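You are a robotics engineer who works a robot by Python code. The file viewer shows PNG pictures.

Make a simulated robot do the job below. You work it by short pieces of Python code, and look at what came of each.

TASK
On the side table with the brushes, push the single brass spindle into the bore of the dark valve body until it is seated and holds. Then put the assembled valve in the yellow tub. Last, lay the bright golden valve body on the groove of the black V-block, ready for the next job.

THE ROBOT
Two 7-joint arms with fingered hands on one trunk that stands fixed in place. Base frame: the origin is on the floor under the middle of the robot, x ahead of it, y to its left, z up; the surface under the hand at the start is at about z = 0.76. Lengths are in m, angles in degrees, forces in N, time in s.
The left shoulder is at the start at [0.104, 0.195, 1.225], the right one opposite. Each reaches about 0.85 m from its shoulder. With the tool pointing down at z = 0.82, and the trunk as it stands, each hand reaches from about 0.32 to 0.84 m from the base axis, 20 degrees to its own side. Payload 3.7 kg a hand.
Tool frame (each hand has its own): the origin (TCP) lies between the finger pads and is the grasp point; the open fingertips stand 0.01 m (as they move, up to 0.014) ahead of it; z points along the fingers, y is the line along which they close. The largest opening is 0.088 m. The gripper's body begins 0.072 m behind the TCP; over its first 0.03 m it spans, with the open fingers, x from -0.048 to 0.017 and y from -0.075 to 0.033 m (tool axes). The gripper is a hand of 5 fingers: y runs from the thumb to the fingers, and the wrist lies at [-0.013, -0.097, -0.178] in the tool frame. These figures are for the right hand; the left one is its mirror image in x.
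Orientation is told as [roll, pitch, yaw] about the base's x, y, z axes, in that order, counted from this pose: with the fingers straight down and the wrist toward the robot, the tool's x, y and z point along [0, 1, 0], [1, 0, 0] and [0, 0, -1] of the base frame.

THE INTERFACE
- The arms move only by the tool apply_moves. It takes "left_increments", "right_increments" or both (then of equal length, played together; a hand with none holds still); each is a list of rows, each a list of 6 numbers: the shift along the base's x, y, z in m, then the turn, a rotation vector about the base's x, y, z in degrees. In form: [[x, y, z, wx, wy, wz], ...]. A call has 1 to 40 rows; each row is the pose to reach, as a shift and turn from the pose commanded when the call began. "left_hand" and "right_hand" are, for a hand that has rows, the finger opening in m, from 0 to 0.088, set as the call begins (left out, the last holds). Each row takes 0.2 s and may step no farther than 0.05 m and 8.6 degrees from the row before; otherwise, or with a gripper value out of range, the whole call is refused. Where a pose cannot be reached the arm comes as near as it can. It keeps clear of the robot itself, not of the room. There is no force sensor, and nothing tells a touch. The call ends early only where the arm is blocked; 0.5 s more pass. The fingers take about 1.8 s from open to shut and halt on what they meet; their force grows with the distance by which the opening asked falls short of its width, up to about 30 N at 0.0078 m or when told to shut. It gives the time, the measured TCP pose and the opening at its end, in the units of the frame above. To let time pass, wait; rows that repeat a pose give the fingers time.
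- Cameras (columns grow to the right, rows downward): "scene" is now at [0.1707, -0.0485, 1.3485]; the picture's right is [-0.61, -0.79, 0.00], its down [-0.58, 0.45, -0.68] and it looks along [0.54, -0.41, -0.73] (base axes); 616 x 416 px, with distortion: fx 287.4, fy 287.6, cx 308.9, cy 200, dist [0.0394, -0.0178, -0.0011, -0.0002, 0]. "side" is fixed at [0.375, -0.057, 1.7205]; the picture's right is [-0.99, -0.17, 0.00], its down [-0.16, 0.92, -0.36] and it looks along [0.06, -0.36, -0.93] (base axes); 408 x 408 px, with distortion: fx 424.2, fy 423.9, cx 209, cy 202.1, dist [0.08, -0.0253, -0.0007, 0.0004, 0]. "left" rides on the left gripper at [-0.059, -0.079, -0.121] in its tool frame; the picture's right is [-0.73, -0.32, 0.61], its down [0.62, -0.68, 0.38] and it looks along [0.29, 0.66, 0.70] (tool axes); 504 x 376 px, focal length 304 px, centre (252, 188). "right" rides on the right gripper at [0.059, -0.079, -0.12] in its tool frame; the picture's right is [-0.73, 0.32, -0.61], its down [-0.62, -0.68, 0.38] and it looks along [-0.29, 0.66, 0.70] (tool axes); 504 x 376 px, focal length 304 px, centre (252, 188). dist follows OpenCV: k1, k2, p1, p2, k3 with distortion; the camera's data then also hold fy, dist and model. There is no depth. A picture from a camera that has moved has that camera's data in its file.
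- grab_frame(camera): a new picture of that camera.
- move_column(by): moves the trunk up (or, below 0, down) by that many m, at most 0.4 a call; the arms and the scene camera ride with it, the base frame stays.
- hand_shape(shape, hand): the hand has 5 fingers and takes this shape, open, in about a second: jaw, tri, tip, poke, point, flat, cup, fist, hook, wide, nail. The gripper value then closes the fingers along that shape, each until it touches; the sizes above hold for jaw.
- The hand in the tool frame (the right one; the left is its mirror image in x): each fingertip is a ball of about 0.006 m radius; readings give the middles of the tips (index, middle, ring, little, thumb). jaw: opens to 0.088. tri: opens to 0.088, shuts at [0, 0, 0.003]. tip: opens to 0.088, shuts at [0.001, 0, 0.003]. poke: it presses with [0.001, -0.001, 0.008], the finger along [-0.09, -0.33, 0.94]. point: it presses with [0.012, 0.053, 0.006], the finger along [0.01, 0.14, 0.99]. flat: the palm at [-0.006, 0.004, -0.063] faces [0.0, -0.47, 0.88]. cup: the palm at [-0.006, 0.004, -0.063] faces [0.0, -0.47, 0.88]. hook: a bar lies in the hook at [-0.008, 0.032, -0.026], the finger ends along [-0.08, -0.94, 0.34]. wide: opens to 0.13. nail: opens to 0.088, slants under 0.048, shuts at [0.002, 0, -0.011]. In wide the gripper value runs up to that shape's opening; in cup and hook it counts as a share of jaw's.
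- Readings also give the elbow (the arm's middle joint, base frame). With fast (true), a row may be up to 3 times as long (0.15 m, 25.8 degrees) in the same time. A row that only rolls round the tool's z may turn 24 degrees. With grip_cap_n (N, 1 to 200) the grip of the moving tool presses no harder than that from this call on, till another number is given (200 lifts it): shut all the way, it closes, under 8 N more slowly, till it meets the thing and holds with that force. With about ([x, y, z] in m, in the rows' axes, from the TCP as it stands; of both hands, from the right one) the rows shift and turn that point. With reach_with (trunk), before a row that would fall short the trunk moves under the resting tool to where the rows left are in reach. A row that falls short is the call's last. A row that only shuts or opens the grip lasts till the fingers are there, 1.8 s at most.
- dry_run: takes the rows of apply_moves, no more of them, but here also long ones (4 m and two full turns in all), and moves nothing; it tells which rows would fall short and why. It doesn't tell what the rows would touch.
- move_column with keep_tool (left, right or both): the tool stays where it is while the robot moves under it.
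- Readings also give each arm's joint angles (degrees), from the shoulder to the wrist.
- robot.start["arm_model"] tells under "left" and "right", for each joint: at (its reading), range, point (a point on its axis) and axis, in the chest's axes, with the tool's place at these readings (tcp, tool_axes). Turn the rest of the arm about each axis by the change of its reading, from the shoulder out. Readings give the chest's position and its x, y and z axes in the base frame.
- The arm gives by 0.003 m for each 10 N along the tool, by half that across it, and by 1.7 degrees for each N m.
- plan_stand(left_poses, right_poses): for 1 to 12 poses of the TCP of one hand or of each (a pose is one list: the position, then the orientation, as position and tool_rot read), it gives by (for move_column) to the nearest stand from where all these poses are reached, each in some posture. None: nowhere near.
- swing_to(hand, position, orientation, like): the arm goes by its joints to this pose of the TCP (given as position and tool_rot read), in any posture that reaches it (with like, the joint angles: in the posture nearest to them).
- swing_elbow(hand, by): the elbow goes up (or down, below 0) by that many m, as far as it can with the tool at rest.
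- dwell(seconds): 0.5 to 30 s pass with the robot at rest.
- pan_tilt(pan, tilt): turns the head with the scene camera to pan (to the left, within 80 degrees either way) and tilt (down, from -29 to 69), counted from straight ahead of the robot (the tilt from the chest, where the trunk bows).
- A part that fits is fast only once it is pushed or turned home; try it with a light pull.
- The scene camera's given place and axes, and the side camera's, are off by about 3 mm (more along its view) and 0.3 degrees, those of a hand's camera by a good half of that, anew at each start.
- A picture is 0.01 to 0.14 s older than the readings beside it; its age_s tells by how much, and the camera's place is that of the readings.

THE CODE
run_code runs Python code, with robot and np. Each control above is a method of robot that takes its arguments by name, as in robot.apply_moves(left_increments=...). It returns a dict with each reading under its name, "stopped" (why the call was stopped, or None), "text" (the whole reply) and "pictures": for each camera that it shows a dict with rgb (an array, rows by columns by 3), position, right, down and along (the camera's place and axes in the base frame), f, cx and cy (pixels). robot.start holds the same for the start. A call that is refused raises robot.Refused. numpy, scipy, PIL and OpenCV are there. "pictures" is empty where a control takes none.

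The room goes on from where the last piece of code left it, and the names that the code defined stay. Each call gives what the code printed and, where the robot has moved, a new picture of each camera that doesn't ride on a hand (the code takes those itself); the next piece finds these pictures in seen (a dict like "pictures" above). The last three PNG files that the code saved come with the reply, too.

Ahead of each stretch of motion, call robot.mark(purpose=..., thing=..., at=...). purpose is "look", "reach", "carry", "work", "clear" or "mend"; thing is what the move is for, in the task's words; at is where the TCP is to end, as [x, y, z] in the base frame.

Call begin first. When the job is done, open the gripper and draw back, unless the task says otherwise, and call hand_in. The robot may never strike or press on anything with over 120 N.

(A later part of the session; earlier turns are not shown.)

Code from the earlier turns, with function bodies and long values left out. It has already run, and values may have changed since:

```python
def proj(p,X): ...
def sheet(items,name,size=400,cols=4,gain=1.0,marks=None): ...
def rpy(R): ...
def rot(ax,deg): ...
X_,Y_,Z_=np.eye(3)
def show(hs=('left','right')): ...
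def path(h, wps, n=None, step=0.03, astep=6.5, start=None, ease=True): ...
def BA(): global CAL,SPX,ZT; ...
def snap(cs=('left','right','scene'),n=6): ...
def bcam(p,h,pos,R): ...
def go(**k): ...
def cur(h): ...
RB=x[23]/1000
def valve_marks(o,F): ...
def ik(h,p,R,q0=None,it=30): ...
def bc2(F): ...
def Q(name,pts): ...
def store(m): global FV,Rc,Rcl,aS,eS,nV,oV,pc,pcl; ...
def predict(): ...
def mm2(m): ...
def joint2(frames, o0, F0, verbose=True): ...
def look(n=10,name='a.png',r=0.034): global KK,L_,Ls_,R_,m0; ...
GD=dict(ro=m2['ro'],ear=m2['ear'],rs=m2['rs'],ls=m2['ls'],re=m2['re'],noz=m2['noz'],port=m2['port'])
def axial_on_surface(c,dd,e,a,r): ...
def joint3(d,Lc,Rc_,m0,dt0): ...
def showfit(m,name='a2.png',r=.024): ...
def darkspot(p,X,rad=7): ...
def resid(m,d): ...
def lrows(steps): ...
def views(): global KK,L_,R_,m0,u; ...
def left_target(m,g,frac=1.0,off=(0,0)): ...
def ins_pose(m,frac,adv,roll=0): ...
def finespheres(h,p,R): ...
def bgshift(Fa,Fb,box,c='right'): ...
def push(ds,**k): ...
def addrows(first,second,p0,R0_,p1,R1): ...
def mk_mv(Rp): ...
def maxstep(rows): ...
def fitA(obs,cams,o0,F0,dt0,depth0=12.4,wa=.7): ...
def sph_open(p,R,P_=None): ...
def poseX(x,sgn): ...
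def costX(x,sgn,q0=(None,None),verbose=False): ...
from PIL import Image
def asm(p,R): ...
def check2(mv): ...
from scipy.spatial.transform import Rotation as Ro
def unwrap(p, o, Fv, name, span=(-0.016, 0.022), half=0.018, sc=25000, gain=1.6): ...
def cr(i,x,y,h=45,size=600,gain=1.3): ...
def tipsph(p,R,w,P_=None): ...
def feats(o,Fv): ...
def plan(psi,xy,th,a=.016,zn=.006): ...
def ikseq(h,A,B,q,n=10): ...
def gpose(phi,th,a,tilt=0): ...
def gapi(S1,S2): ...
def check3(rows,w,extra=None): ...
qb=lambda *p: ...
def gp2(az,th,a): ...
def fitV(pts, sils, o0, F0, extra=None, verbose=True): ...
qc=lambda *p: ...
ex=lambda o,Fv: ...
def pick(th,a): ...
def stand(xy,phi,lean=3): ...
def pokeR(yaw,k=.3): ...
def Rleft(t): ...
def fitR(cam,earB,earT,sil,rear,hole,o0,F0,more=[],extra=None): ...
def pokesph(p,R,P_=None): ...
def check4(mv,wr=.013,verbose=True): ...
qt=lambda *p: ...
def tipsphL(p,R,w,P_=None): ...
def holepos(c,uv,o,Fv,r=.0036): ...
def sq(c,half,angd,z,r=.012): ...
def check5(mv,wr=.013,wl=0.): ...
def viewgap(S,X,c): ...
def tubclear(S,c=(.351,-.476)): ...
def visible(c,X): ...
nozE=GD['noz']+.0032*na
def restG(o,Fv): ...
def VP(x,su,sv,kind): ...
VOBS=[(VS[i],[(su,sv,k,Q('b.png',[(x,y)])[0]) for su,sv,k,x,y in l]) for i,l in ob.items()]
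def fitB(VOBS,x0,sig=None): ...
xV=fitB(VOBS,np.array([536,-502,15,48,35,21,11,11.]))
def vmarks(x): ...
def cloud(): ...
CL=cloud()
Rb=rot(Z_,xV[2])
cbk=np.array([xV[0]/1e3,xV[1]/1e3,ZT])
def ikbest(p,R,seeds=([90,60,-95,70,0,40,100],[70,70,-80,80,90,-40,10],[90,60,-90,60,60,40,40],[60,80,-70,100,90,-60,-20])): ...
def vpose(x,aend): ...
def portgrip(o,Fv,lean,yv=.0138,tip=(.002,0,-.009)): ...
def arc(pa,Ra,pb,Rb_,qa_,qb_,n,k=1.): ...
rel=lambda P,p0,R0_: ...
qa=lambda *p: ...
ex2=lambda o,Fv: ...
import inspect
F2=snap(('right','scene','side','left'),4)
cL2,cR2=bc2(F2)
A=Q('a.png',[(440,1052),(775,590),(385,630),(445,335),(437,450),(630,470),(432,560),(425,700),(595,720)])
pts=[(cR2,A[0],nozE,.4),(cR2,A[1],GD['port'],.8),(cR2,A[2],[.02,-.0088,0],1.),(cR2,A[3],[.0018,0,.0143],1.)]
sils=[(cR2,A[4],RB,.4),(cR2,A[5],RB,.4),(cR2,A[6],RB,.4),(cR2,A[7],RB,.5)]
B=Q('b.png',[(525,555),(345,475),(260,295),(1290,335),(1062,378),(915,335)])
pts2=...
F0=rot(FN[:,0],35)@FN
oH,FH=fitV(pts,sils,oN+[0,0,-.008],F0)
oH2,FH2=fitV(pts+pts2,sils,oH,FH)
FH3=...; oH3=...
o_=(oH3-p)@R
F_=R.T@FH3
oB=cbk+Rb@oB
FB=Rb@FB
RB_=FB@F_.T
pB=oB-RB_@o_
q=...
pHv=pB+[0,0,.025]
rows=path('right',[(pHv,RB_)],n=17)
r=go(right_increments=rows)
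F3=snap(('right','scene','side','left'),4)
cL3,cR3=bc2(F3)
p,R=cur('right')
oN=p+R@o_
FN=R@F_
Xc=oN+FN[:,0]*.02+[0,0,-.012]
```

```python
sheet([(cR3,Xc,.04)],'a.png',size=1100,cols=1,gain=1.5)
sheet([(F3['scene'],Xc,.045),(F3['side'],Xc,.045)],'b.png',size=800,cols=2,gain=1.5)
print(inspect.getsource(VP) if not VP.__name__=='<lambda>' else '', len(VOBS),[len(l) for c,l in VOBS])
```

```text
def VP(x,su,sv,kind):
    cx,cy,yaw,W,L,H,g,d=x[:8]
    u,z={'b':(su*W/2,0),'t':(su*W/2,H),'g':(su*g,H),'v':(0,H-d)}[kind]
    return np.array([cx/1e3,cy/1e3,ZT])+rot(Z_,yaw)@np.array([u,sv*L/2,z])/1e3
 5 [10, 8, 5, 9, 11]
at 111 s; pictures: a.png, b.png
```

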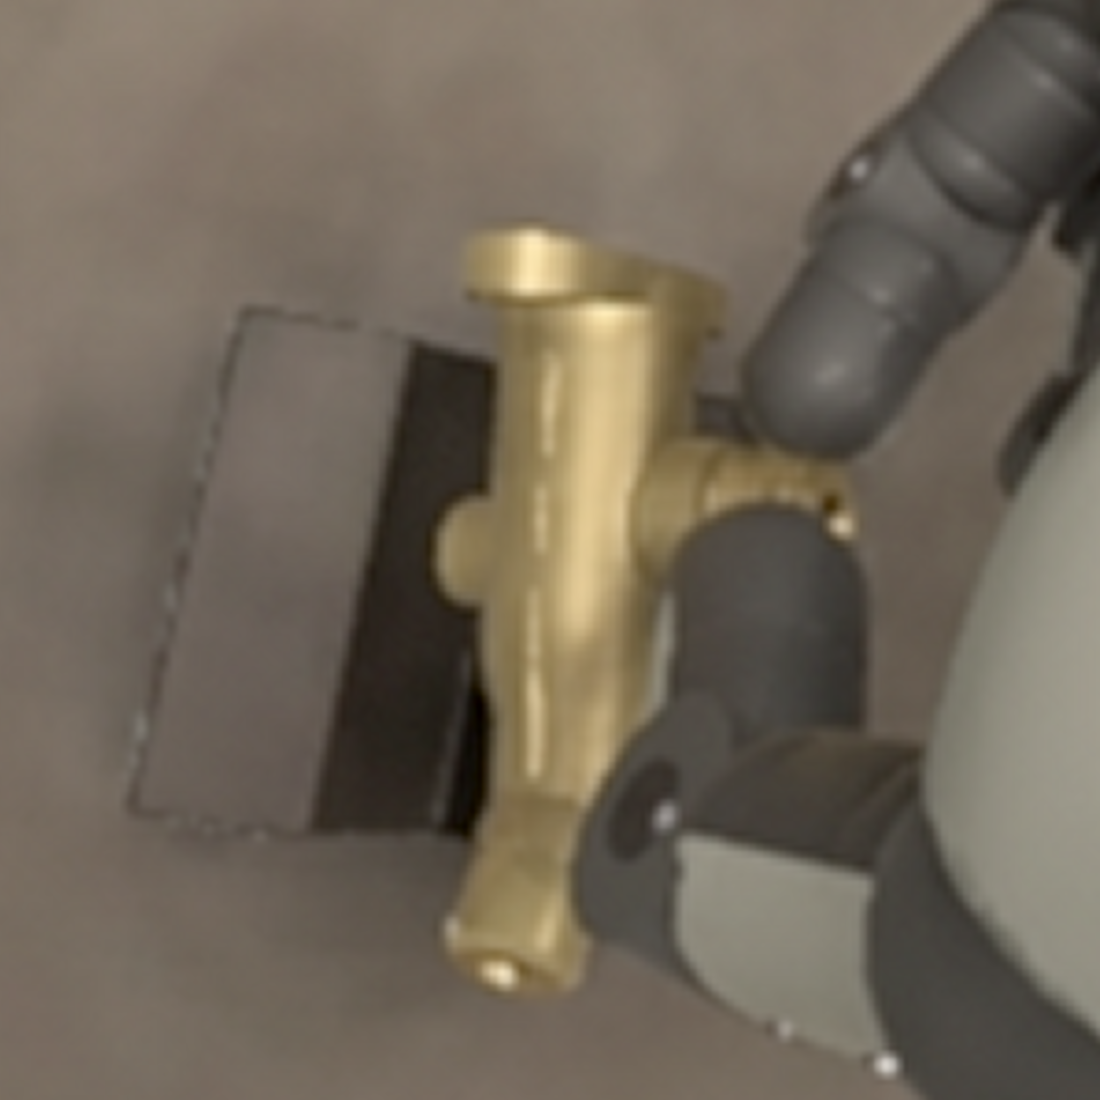

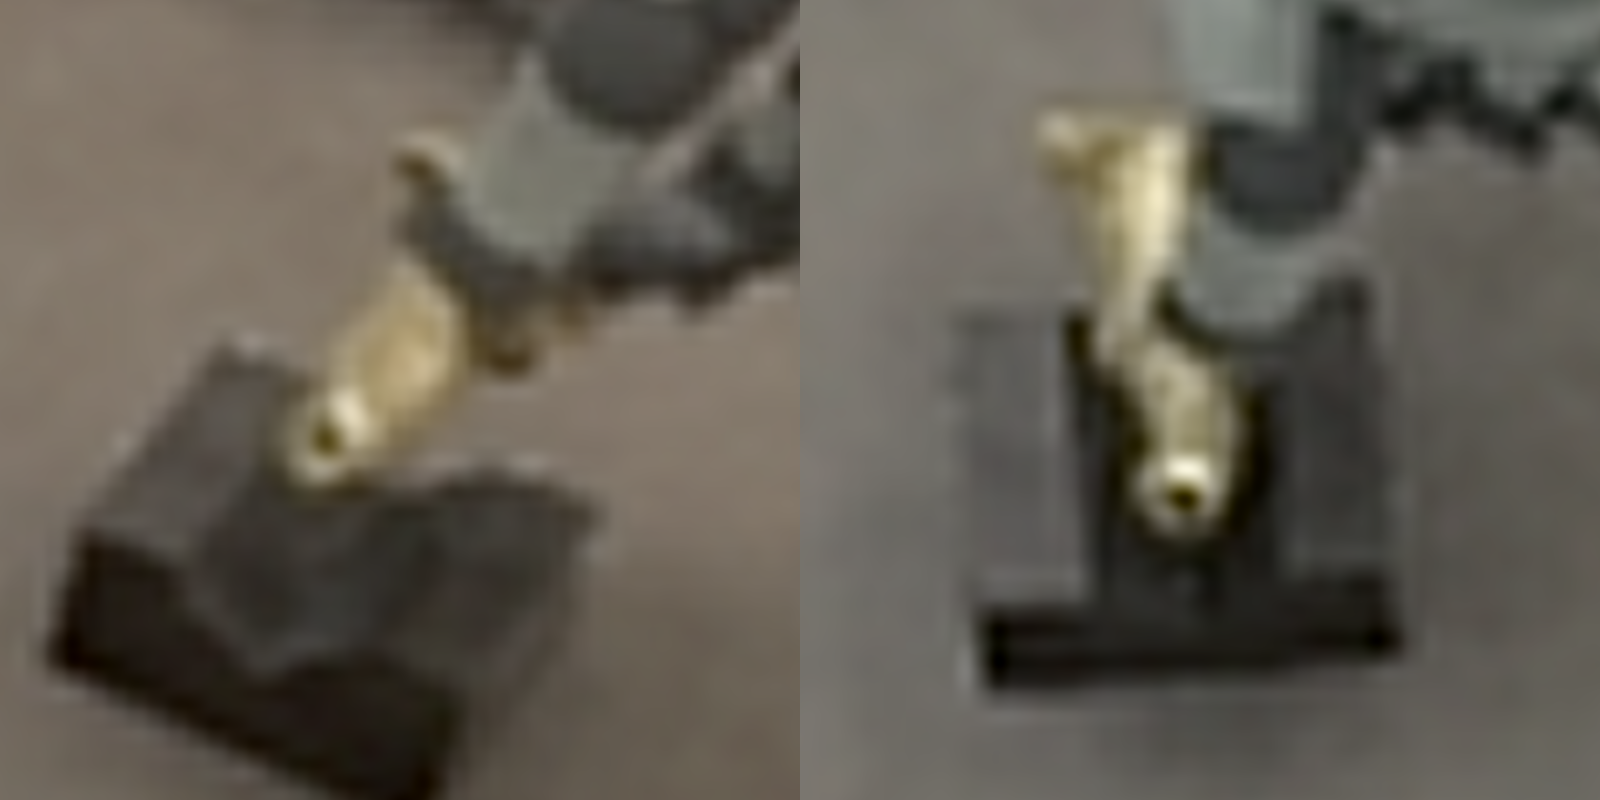

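```python
def obs(name,l): return [(su,sv,k,Q(name,[q])[0]) for su,sv,k,q in l]
OR=obs('a.png',[(1,-1,'t',(240,310)),(1,-1,'g',(412,340)),(1,1,'t',(130,810)),(1,1,'g',(310,833)),(0,1,'v',(437,828))])
OS=obs('b.png',[(1,1,'t',(85,535)),(1,1,'g',(180,560)),(0,1,'v',(262,670)),(-1,1,'t',(465,700)),(1,-1,'t',(230,340)),(-1,-1,'t',(597,510)),(1,1,'b',(48,665))])
OD=obs('b.png',[(1,-1,'t',(953,318)),(1,-1,'g',(1063,312)),(-1,-1,'t',(1365,285)),(1,1,'t',(972,607)),(1,1,'g',(1090,600)),(-1,1,'t',(1400,575)),(1,1,'b',(985,690)),(-1,1,'b',(1402,657))])
xV2=fitB(VOBS+[(cR3,OR),(F3['scene'],OS),(F3['side'],OD)],xV,sig=[2.]*5+[.5,2.,4.])
def off(c,O): return np.mean([proj(c,VP(xV2,su,sv,k))[0]-uv for su,sv,k,uv in O],0)
dR,dS,dD=off(cR3,OR),off(F3['scene'],OS),off(F3['side'],OD); print(dR,dS,dD)
A=Q('a.png',[(500,972),(835,505),(440,550),(505,262),(497,370),(692,390),(492,480),(482,620)])+dR
Bs=Q('b.png',[(323,435),(510,365),(415,155)])+dS; Bd=Q('b.png',[(1183,497),(1055,135)])+dD
pts=[(cR3,A[0],nozE,.4),(cR3,A[1],GD['port'],.8),(cR3,A[2],[.02,-.0088,0],1.),(cR3,A[3],[.0018,0,.0143],1.),
 (F3['scene'],Bs[0],nozE,.8),(F3['scene'],Bs[1],[.0018,0,-.0143],1.5),(F3['scene'],Bs[2],[.0018,0,.0143],1.5),(F3['side'],Bd[0],nozE,.8),(F3['side'],Bd[1],[.0018,0,.0143],1.5)]
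sils=[(cR3,A[4],RB,.4),(cR3,A[5],RB,.4),(cR3,A[6],RB,.4),(cR3,A[7],RB,.5)]
oK,FK=fitV(pts,sils,oN,FN)
cb2=np.array([xV2[0]/1e3,xV2[1]/1e3,ZT]); Rb2=rot(Z_,xV2[2])
def rep(o,Fv):
    ol=(o-cb2)@Rb2*1e3; Fl=Rb2.T@Fv
    print('bore',ol.round(1),'mid',(ol+Fl[:,0]*17.5).round(1),'yaw %.1f pitch %.1f port %.1f'%(np.degrees(np.arctan2(-Fl[0,0],Fl[1,0])),np.degrees(np.arcsin(Fl[2,0])),np.degrees(np.arcsin(Fl[2,1]))))
    P=(o+CL@Fv.T-cb2)@Rb2; ins=(np.abs(P[:,0])<xV2[3]/2e3)&(np.abs(P[:,1])<xV2[4]/2e3)
    h=np.where(ins,np.minimum(xV2[5],xV2[5]-xV2[7]+np.abs(P[:,0])*1e3*xV2[7]/xV2[6])/1e3,0); i=(P[:,2]-h).argmin(); print('drop %.1f'%((P[i,2]-h[i])*1e3),'at',(CL[i]*1e3).round(1))
rep(oN,FN); rep(oK,FK)
sheet([(cR3,Xc,.04),(F3['scene'],Xc,.045),(F3['side'],Xc,.045)],'c.png',size=600,cols=3,gain=1.4,marks=valve_marks(oK,FK)+vmarks(xV2))
```

```text
rms 0.93 [ 532.2 -499.9   15.8   46.8   36.7   22.1   10.9   10.5   -1.5   -3.3
   -0.8   -2.5    1.4    0.1    0.8    0.7    0.6   -0.9   -0.2   -0.1
    0.    -1.1    3.3    5.4] sd [0.5 0.5 0.2 0.2 0.2 0.2 0.2 0.3]
[-0.4399 -0.2681] [ 0.0031 -0.491 ] [1.3523 2.1796]
rms 0.6 x [-0.2  0.2 -2.4  0.1 -1.6  0.2] sd [0.3 0.3 1.1 1.6 2.5 0.7]
[ 0.8 -0.3  0.1  1.   1.7  0.3 -0.   0.2  0.5 -0.2  0.8  0.   0.7 -0.1
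 -1.   0.4  0.   0.2  0.6  1.  -0.5 -1.  -0.   0.  -0.   0.  -0.   0. ]
bore [  0.5 -24.8  46.4] mid [-1.  -7.3 47.3] yaw 5.1 pitch 3.0 port 37.9
drop 24.4 at [18.2 -8.8 -2.4]
bore [  0.4 -24.5  44. ] mid [-1.2 -7.1 44.8] yaw 5.3 pitch 2.6 port 36.4
drop 22.0 at [18.2 -8.8 -2.4]
at 111 s; pictures: c.png
```

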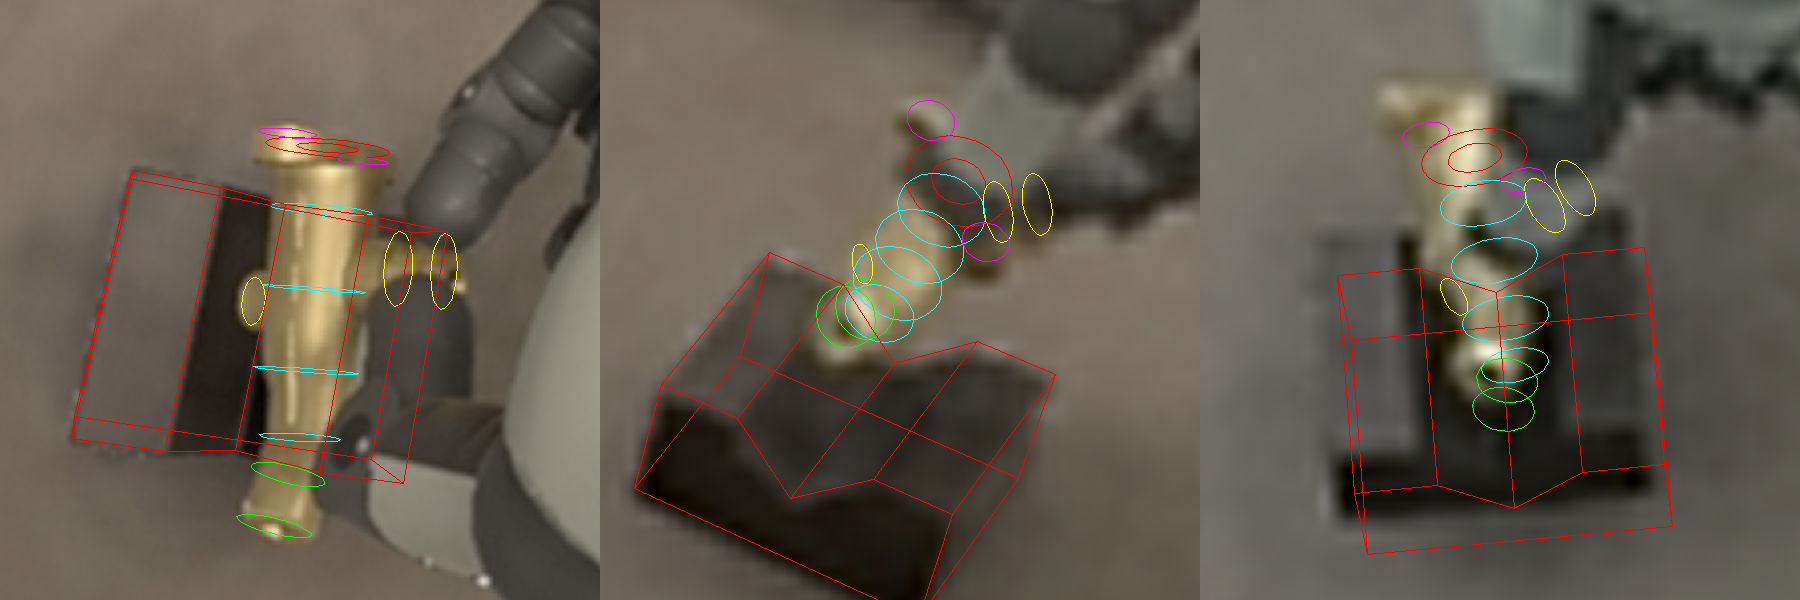

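```python
p,R=cur('right')
d=Rb2@np.array([-.0003,.0003,0])
robot.mark(purpose='carry',thing='golden valve body',at=[float(v) for v in p+d+[0,0,-.023]])
rows=[[float(d[0]),float(d[1]),z,0,0,0] for z in(-.005,-.012,-.0175,-.021,-.023)]
r=go(right_increments=rows); show()
o_=(oK-p)@R; F_=R.T@FK
F4=snap(('right','scene','side'),4); cR4=bcam(F4['right'],'right',*cur('right'))
p,R=cur('right'); oN=p+R@o_; FN=R@F_; Xc=oN+FN[:,0]*.02
sheet([(cR4,Xc,.04)],'a.png',size=1100,cols=1,gain=1.5)
sheet([(F4['scene'],Xc,.045),(F4['side'],Xc,.045)],'b.png',size=800,cols=2,gain=1.5)
sheet([(cR4,Xc,.04),(F4['scene'],Xc,.045),(F4['side'],Xc,.045)],'c.png',size=600,cols=3,gain=1.4,marks=valve_marks(oN,FN)+vmarks(xV2))
```

```text
t 112.7 stopped None
left [0.492, -0.2061, 0.8777] [-4.4, -11.7, -116.6] 0.0 tip J [100.8, 6.0, -85.0, 90.2, 107.2, -56.3, -42.4] elb [0.5076, 0.1991, 1.0243]
right [0.5224, -0.5122, 0.7853] [10.2, 25.4, -95.1] 0.003 nail J [69.1, 92.8, -67.2, 104.5, 69.4, -61.2, 120.8] elb [0.2039, -0.528, 1.1187]
at 113 s; pictures: scene, side, a.png, b.png, c.png
```

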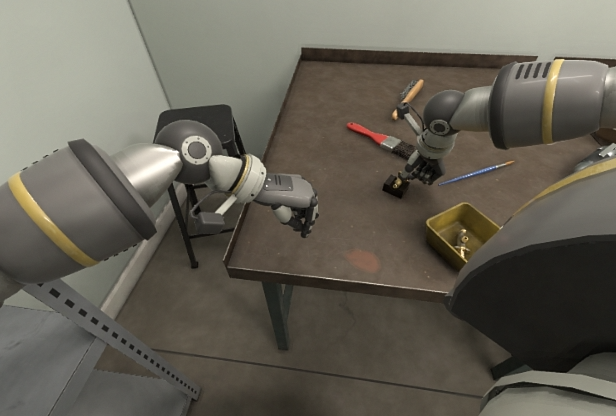

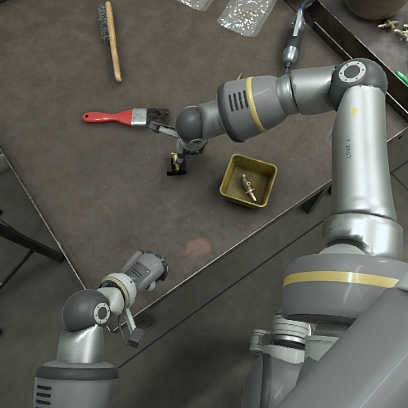

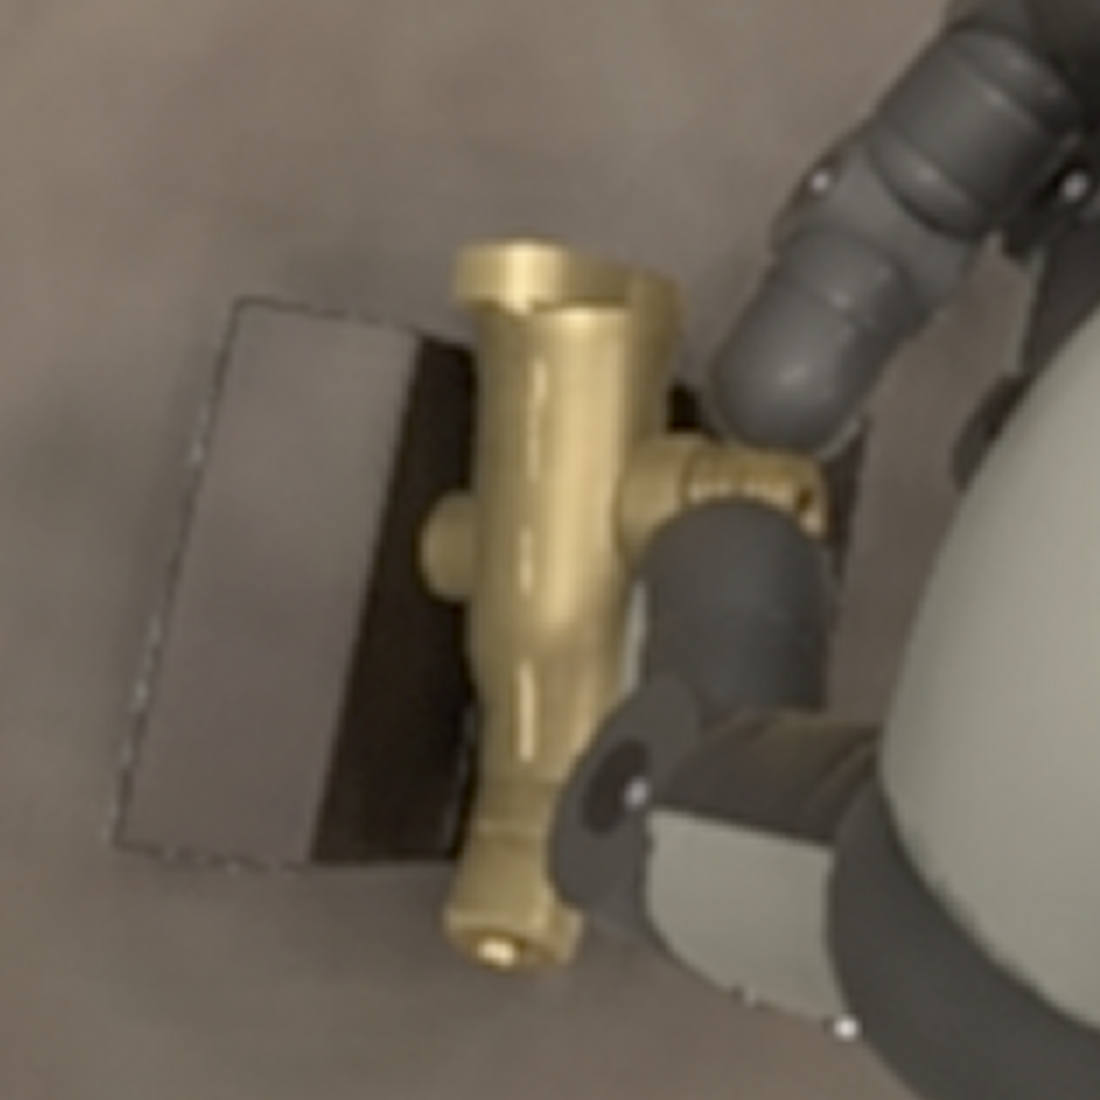

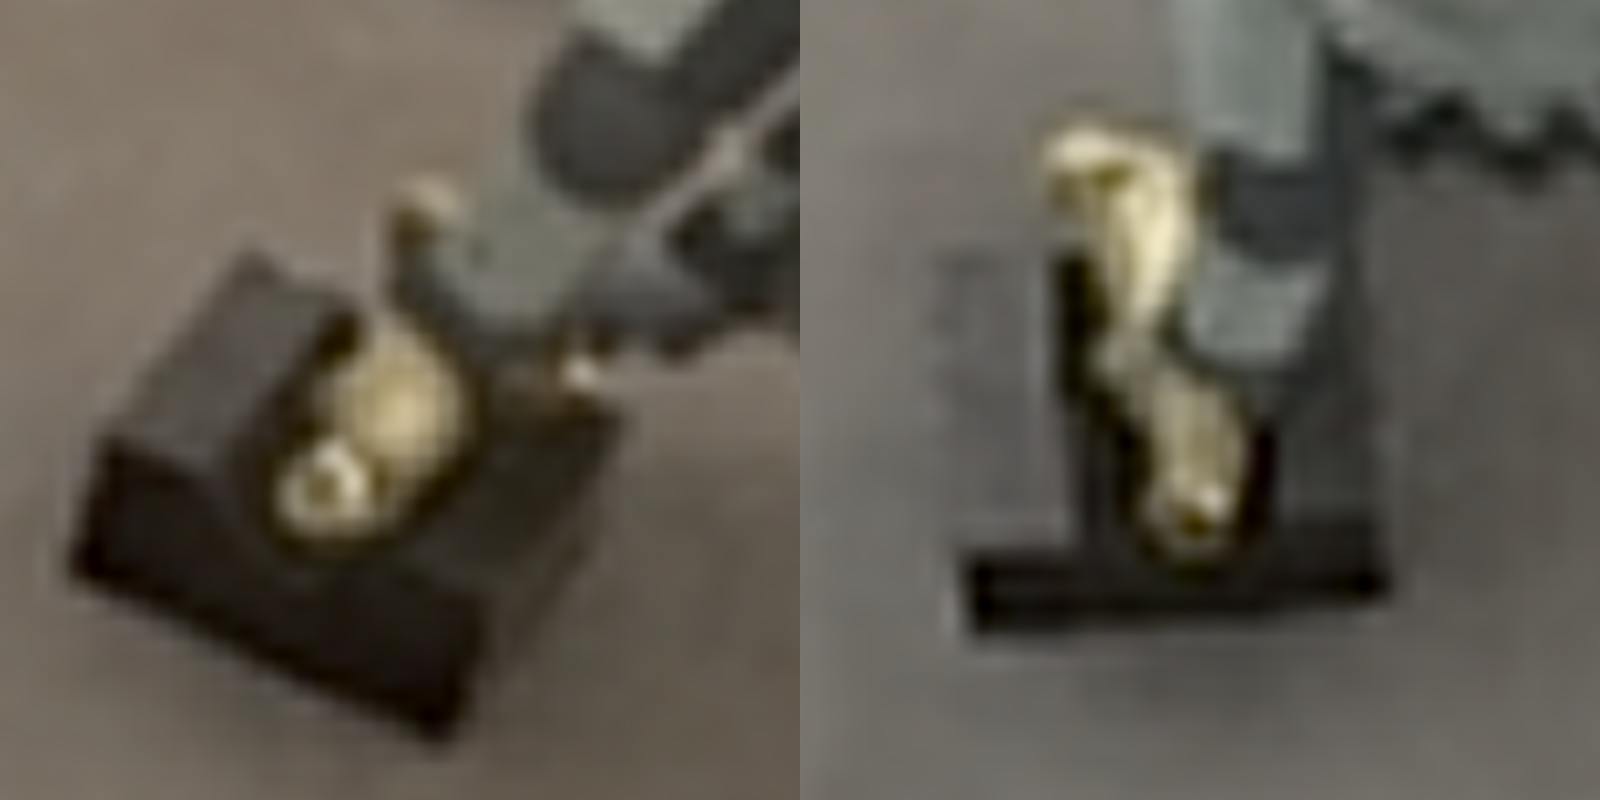

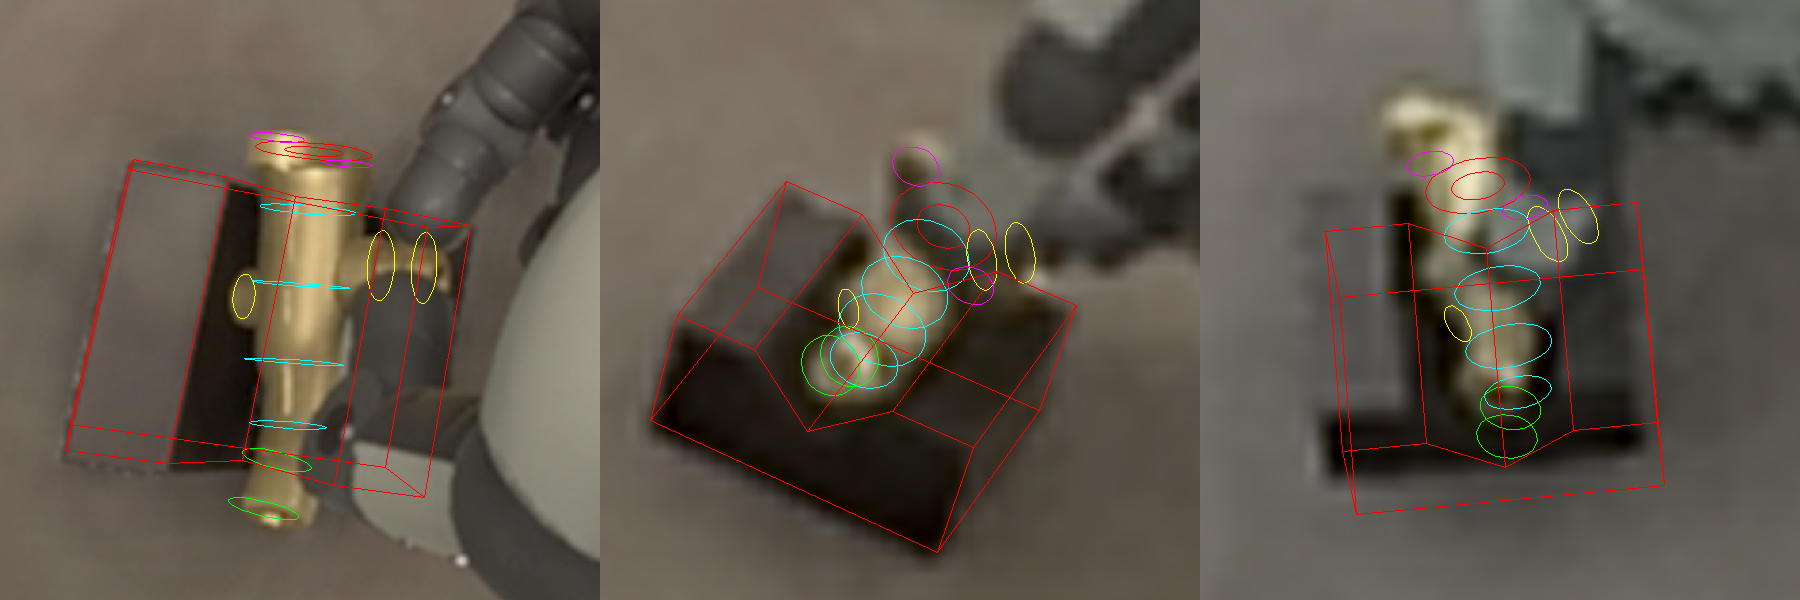

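```python
p,R=cur('right')
pOut=p-R[:,2]*.035+np.array([-.01,-.015,.06])
robot.mark(purpose='clear',thing='golden valve body',at=[float(v) for v in pOut])
r=go(right_increments=[[0]*6],right_hand=0.018); show()
print([l for l in r['text'].split('\n') if 'right_fingertips' in l])
F5=snap(('right','scene','side'),4); cR5=bcam(F5['right'],'right',*cur('right'))
sheet([(cR5,Xc,.04)],'a.png',size=1100,cols=1,gain=1.5)
sheet([(F5['scene'],Xc,.045),(F5['side'],Xc,.045)],'b.png',size=800,cols=2,gain=1.5)
```

```text
t 114.2 stopped None
left [0.4921, -0.2062, 0.8777] [-4.4, -11.7, -116.6] 0.0 tip J [100.8, 6.0, -85.0, 90.2, 107.2, -56.3, -42.4] elb [0.5076, 0.1991, 1.0243]
right [0.5223, -0.5126, 0.7864] [10.1, 25.3, -95.1] 0.019 nail J [69.1, 92.8, -67.2, 104.4, 69.3, -61.2, 120.9] elb [0.2049, -0.5302, 1.1189]
['right_fingertips: [[0.0019, 0.015, -0.0121], [-0.0071, -0.0024, -0.0399], [-0.0211, -0.0048, -0.047], [-0.0309, -0.0073, -0.0514], [0.0025, -0.0154, -0.0109]]']
at 114 s; pictures: scene, side, a.png, b.png
```

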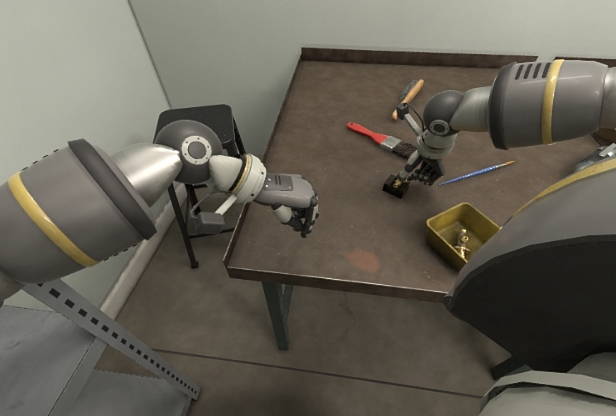

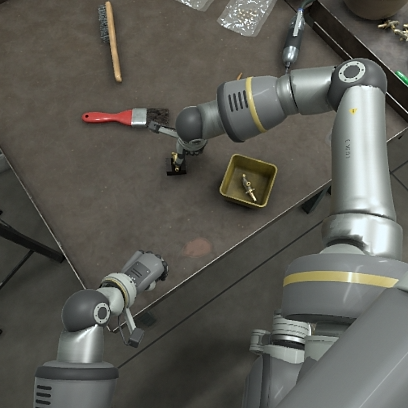

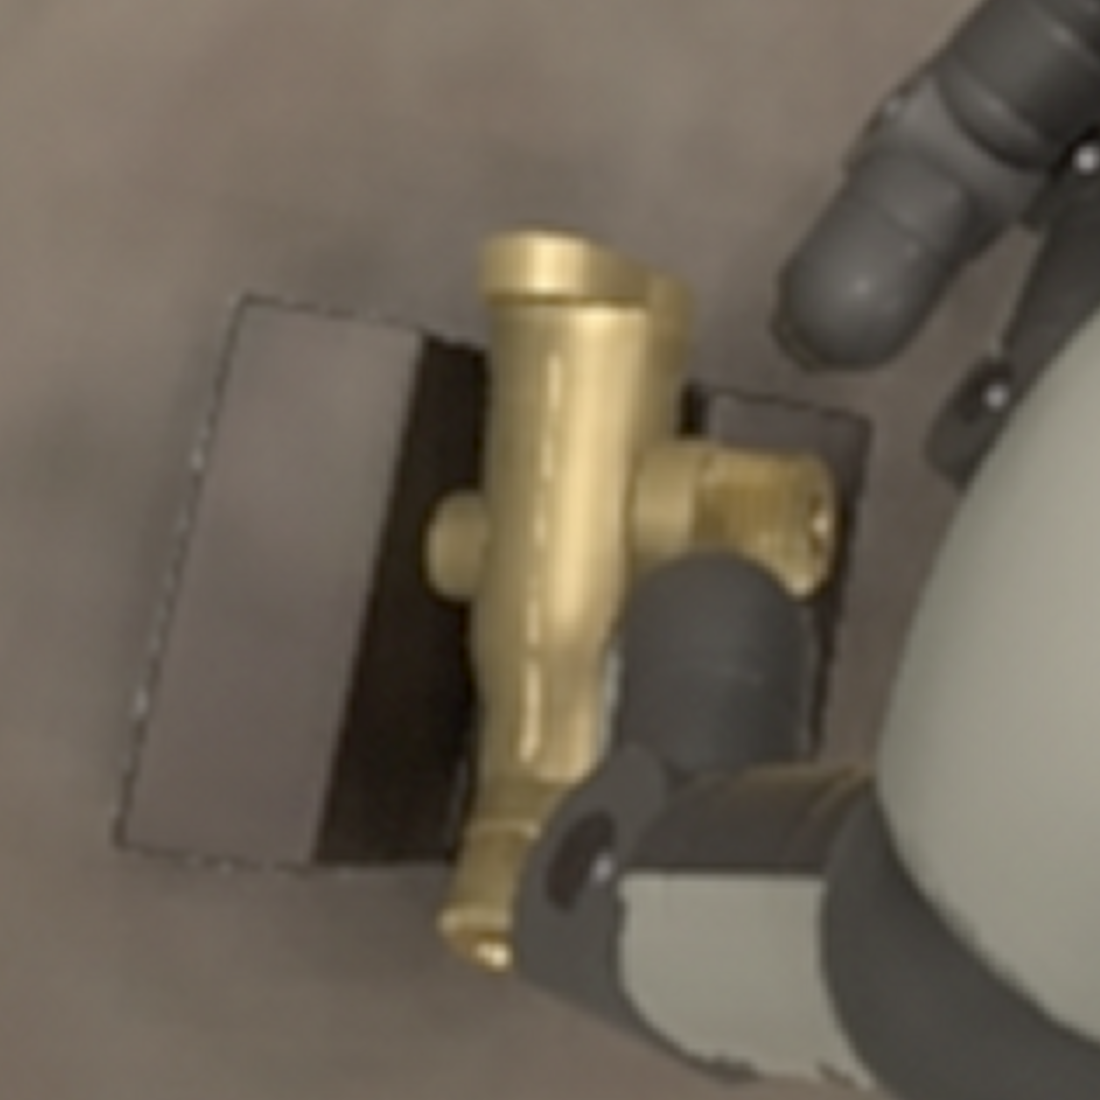

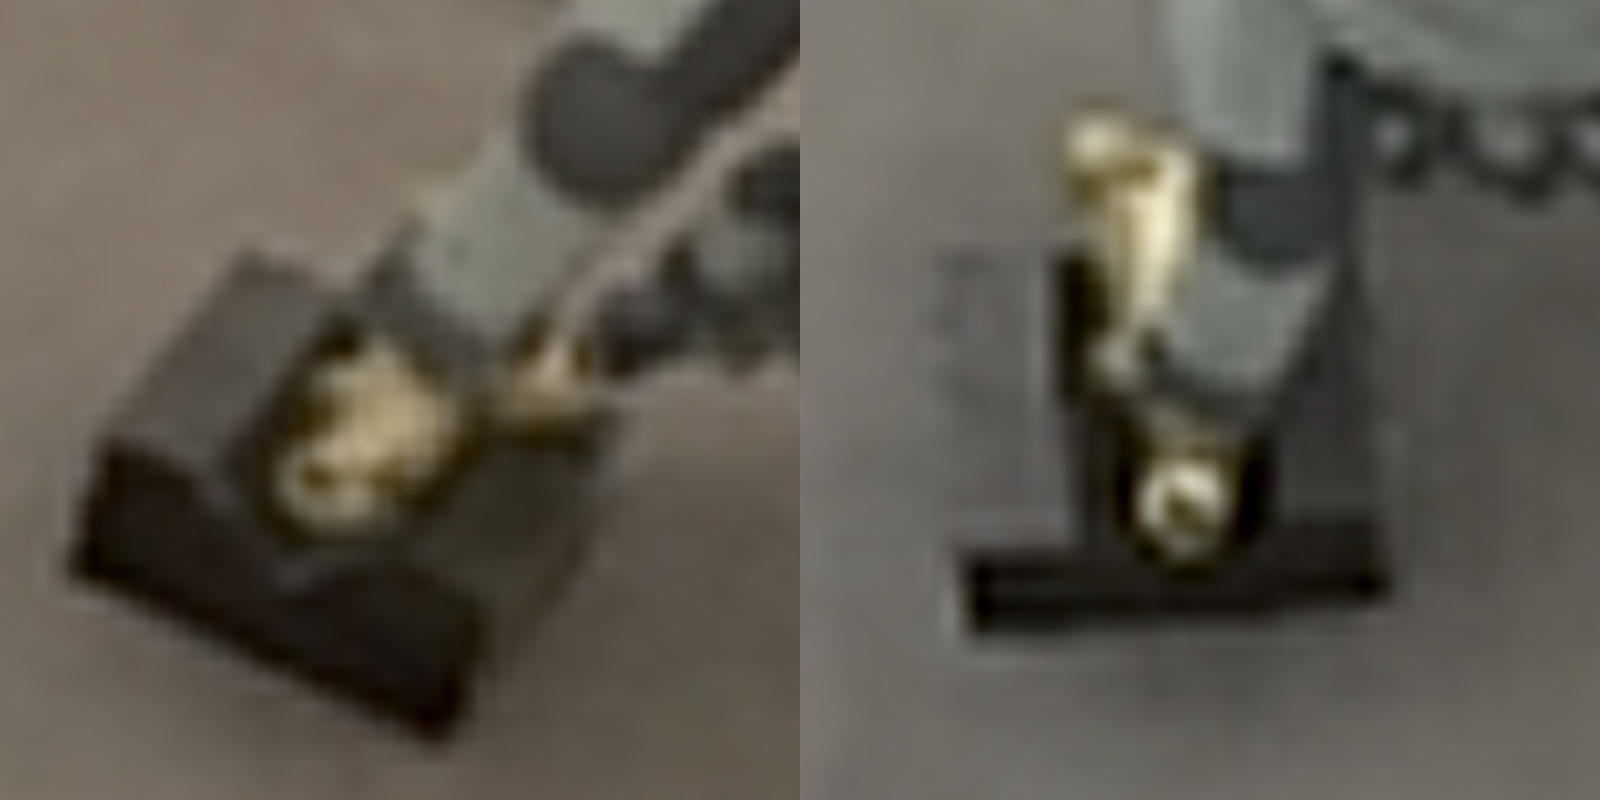

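```python
p,R=cur('right')
p1=p-R[:,2]*.03
pOut=p1+np.array([-.015,-.02,.07])
rows=path('right',[(p1,R),(pOut,R)],n=8)
print(np.round(rows,4)[:,:3],maxstep(rows))
robot.mark(purpose='clear',thing='golden valve body',at=[float(v) for v in pOut])
r=go(right_increments=rows,right_hand=0.04,left_increments=[[0]*6]*len(rows),left_hand=0.04); show()
F6=snap(('right','scene','side','left'),8); cL6,cR6=bc2(F6)
sheet([(cR6,Xc,.045),(F6['scene'],Xc,.045),(F6['side'],Xc,.045)],'a.png',size=650,cols=3,gain=1.4)
Xt=np.array([.351,-.476,.77])
sheet([(cL6,Xt,.06),(F6['scene'],Xt,.06),(F6['side'],Xt,.06)],'b.png',size=650,cols=3,gain=1.2)
Image.fromarray(cR6['rgb']).save('c.png')
```

```text
[[-0.0016 -0.0031  0.0069]
 [-0.0047 -0.0087  0.0202]
 [-0.0079 -0.0137  0.034 ]
 [-0.0109 -0.0182  0.048 ]
 [-0.014  -0.0223  0.0622]
 [-0.017  -0.0264  0.0765]
 [-0.02   -0.0303  0.0901]
 [-0.0214 -0.0321  0.0967]] (np.float64(0.015), np.float64(0.0))
t 116.3 stopped None
left [0.492, -0.2062, 0.8776] [-4.4, -11.7, -116.6] 0.04 tip J [100.7, 6.0, -85.0, 90.1, 107.2, -56.3, -42.5] elb [0.5076, 0.1991, 1.0243]
right [0.5004, -0.544, 0.8818] [10.1, 25.3, -95.1] 0.0408 nail J [78.2, 102.7, -64.9, 106.9, 79.6, -69.3, 110.4] elb [0.1601, -0.525, 1.1573]
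at 116 s; pictures: scene, side, a.png, b.png, c.png
```

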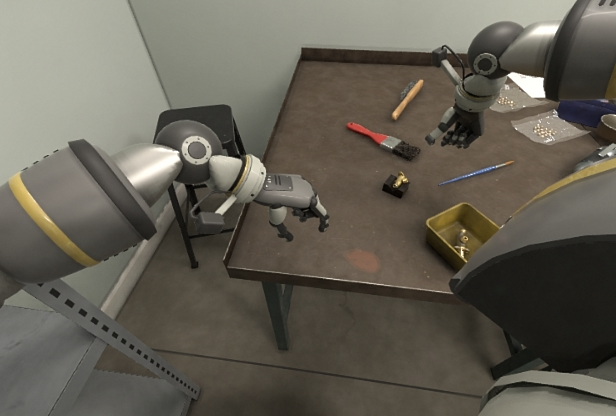

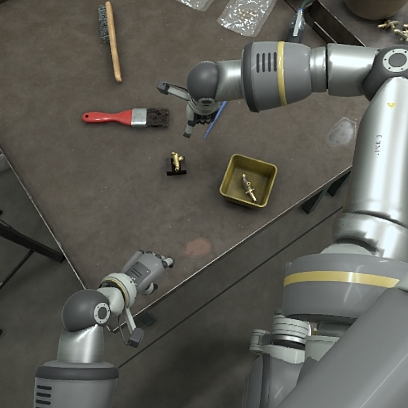

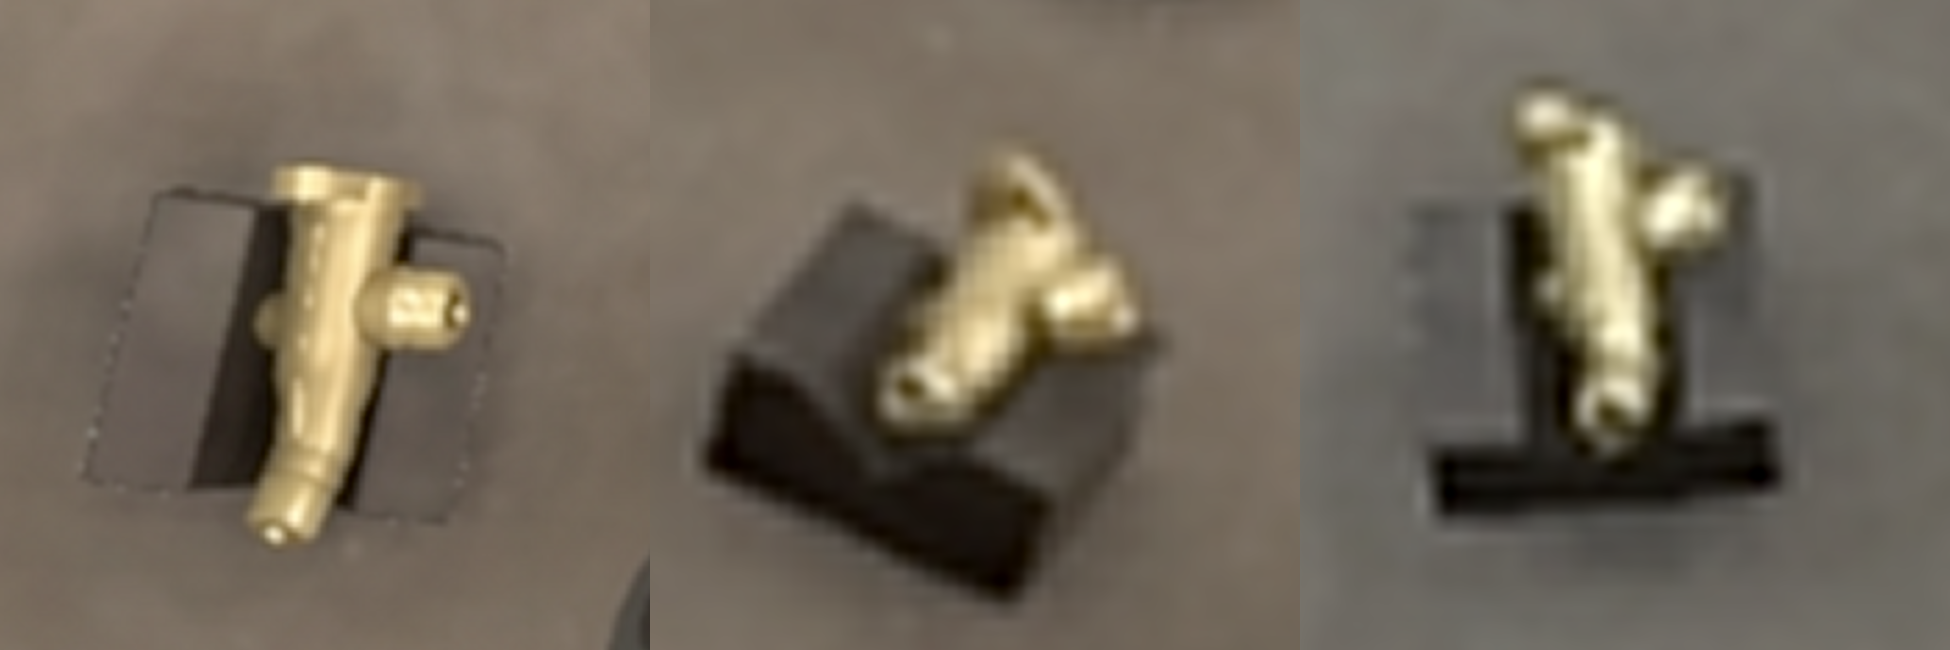

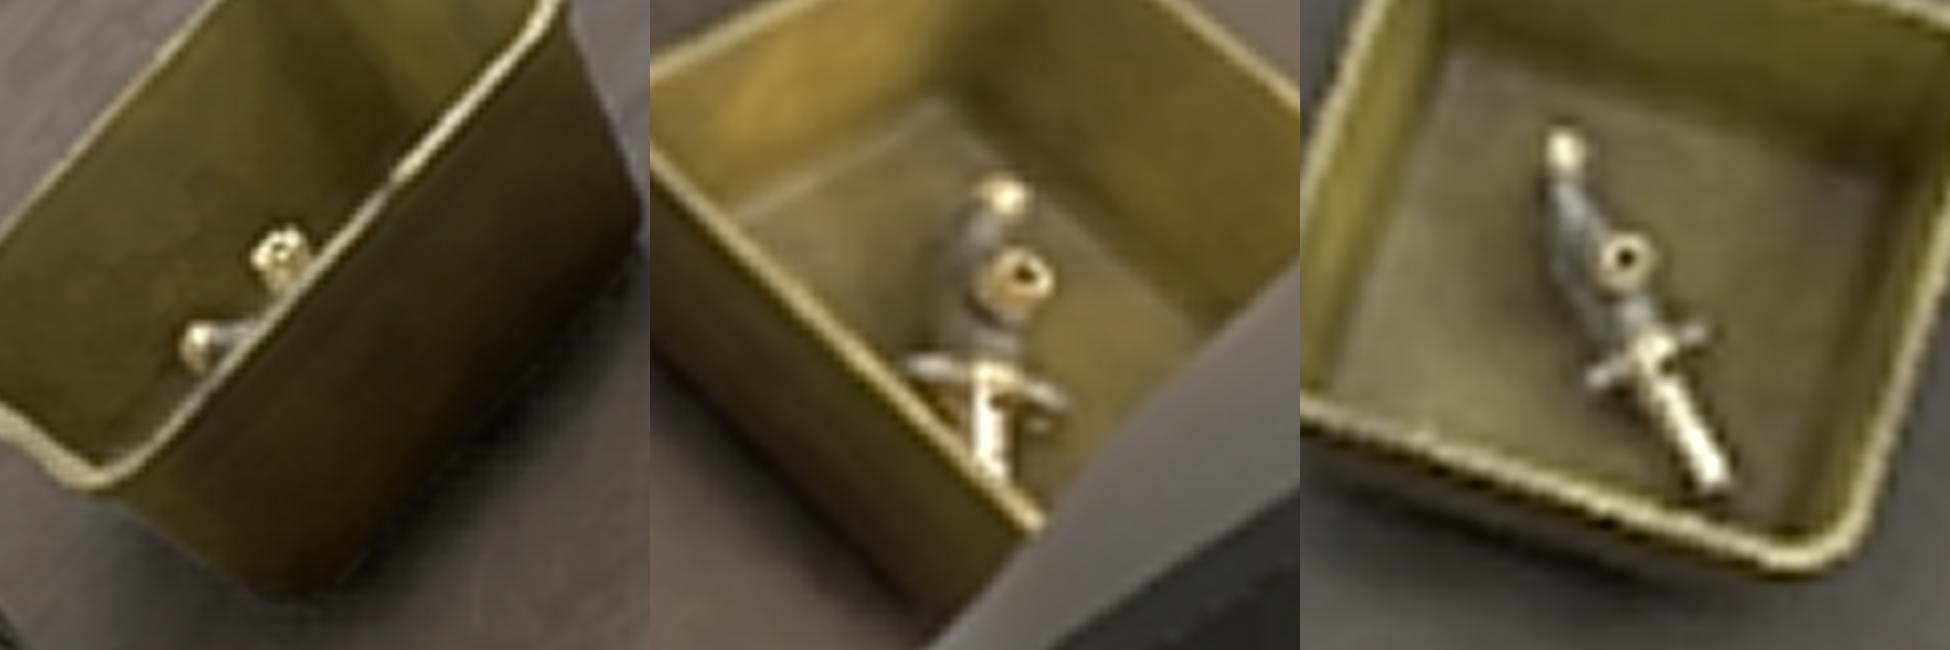

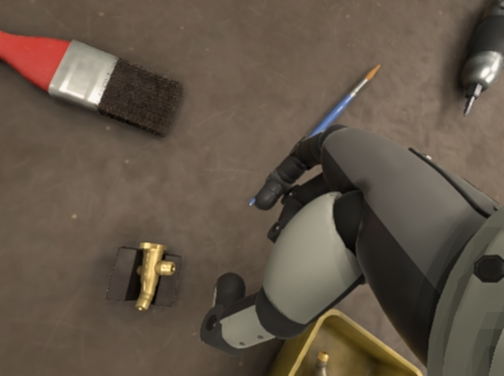

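```python
s0=robot.start['pictures']['side']['rgb']; s1=F6['side']['rgb']
d=np.abs(s0.astype(float)-s1.astype(float)).max(2); 
im=np.concatenate([s0,s1,np.repeat(np.clip(d*3,0,255)[...,None],3,2).astype(np.uint8)],1).astype(np.uint8)
Image.fromarray(im).resize((1836,612),Image.BICUBIC).save('a.png')
```

```text
at 116 s; pictures: a.png
```

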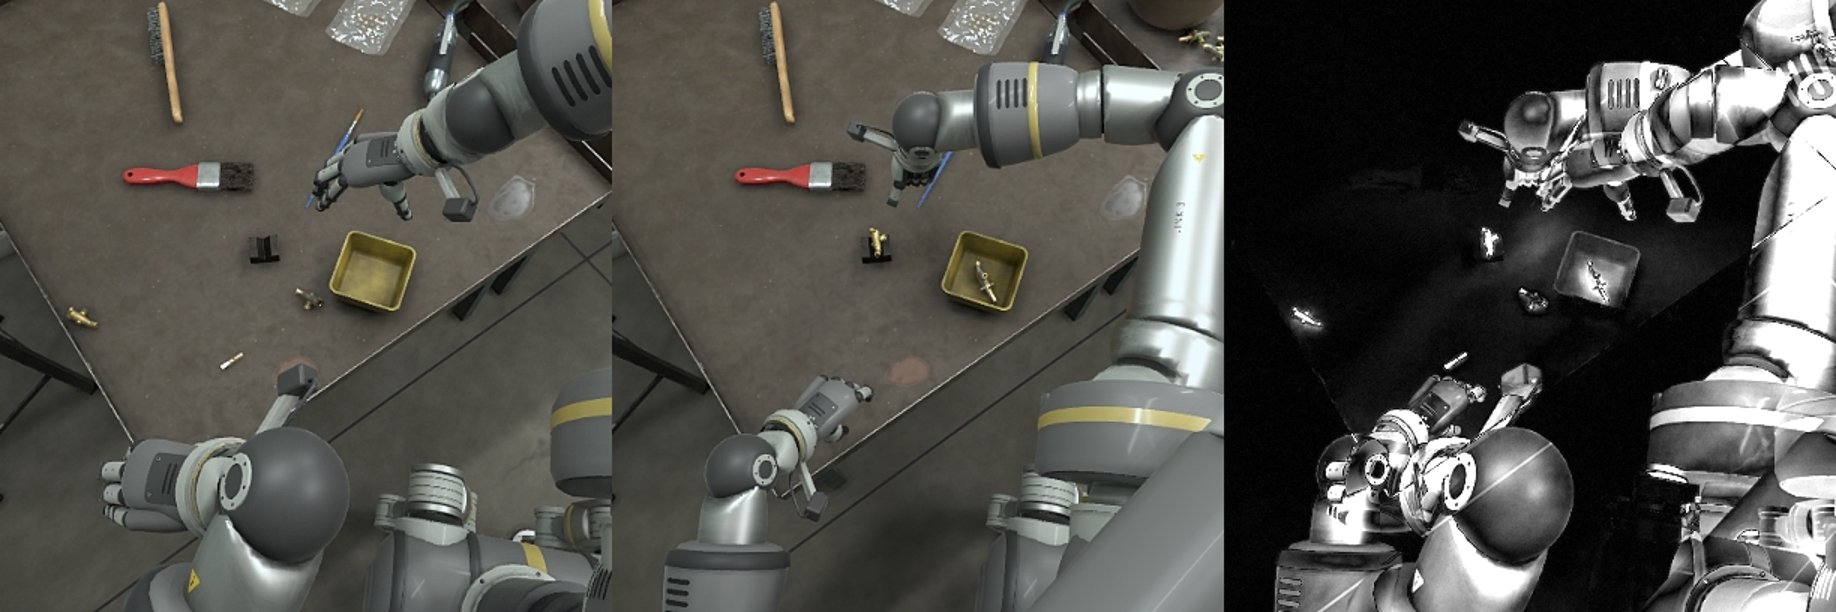

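Request:
hand_in()

```text
Handed in.
```

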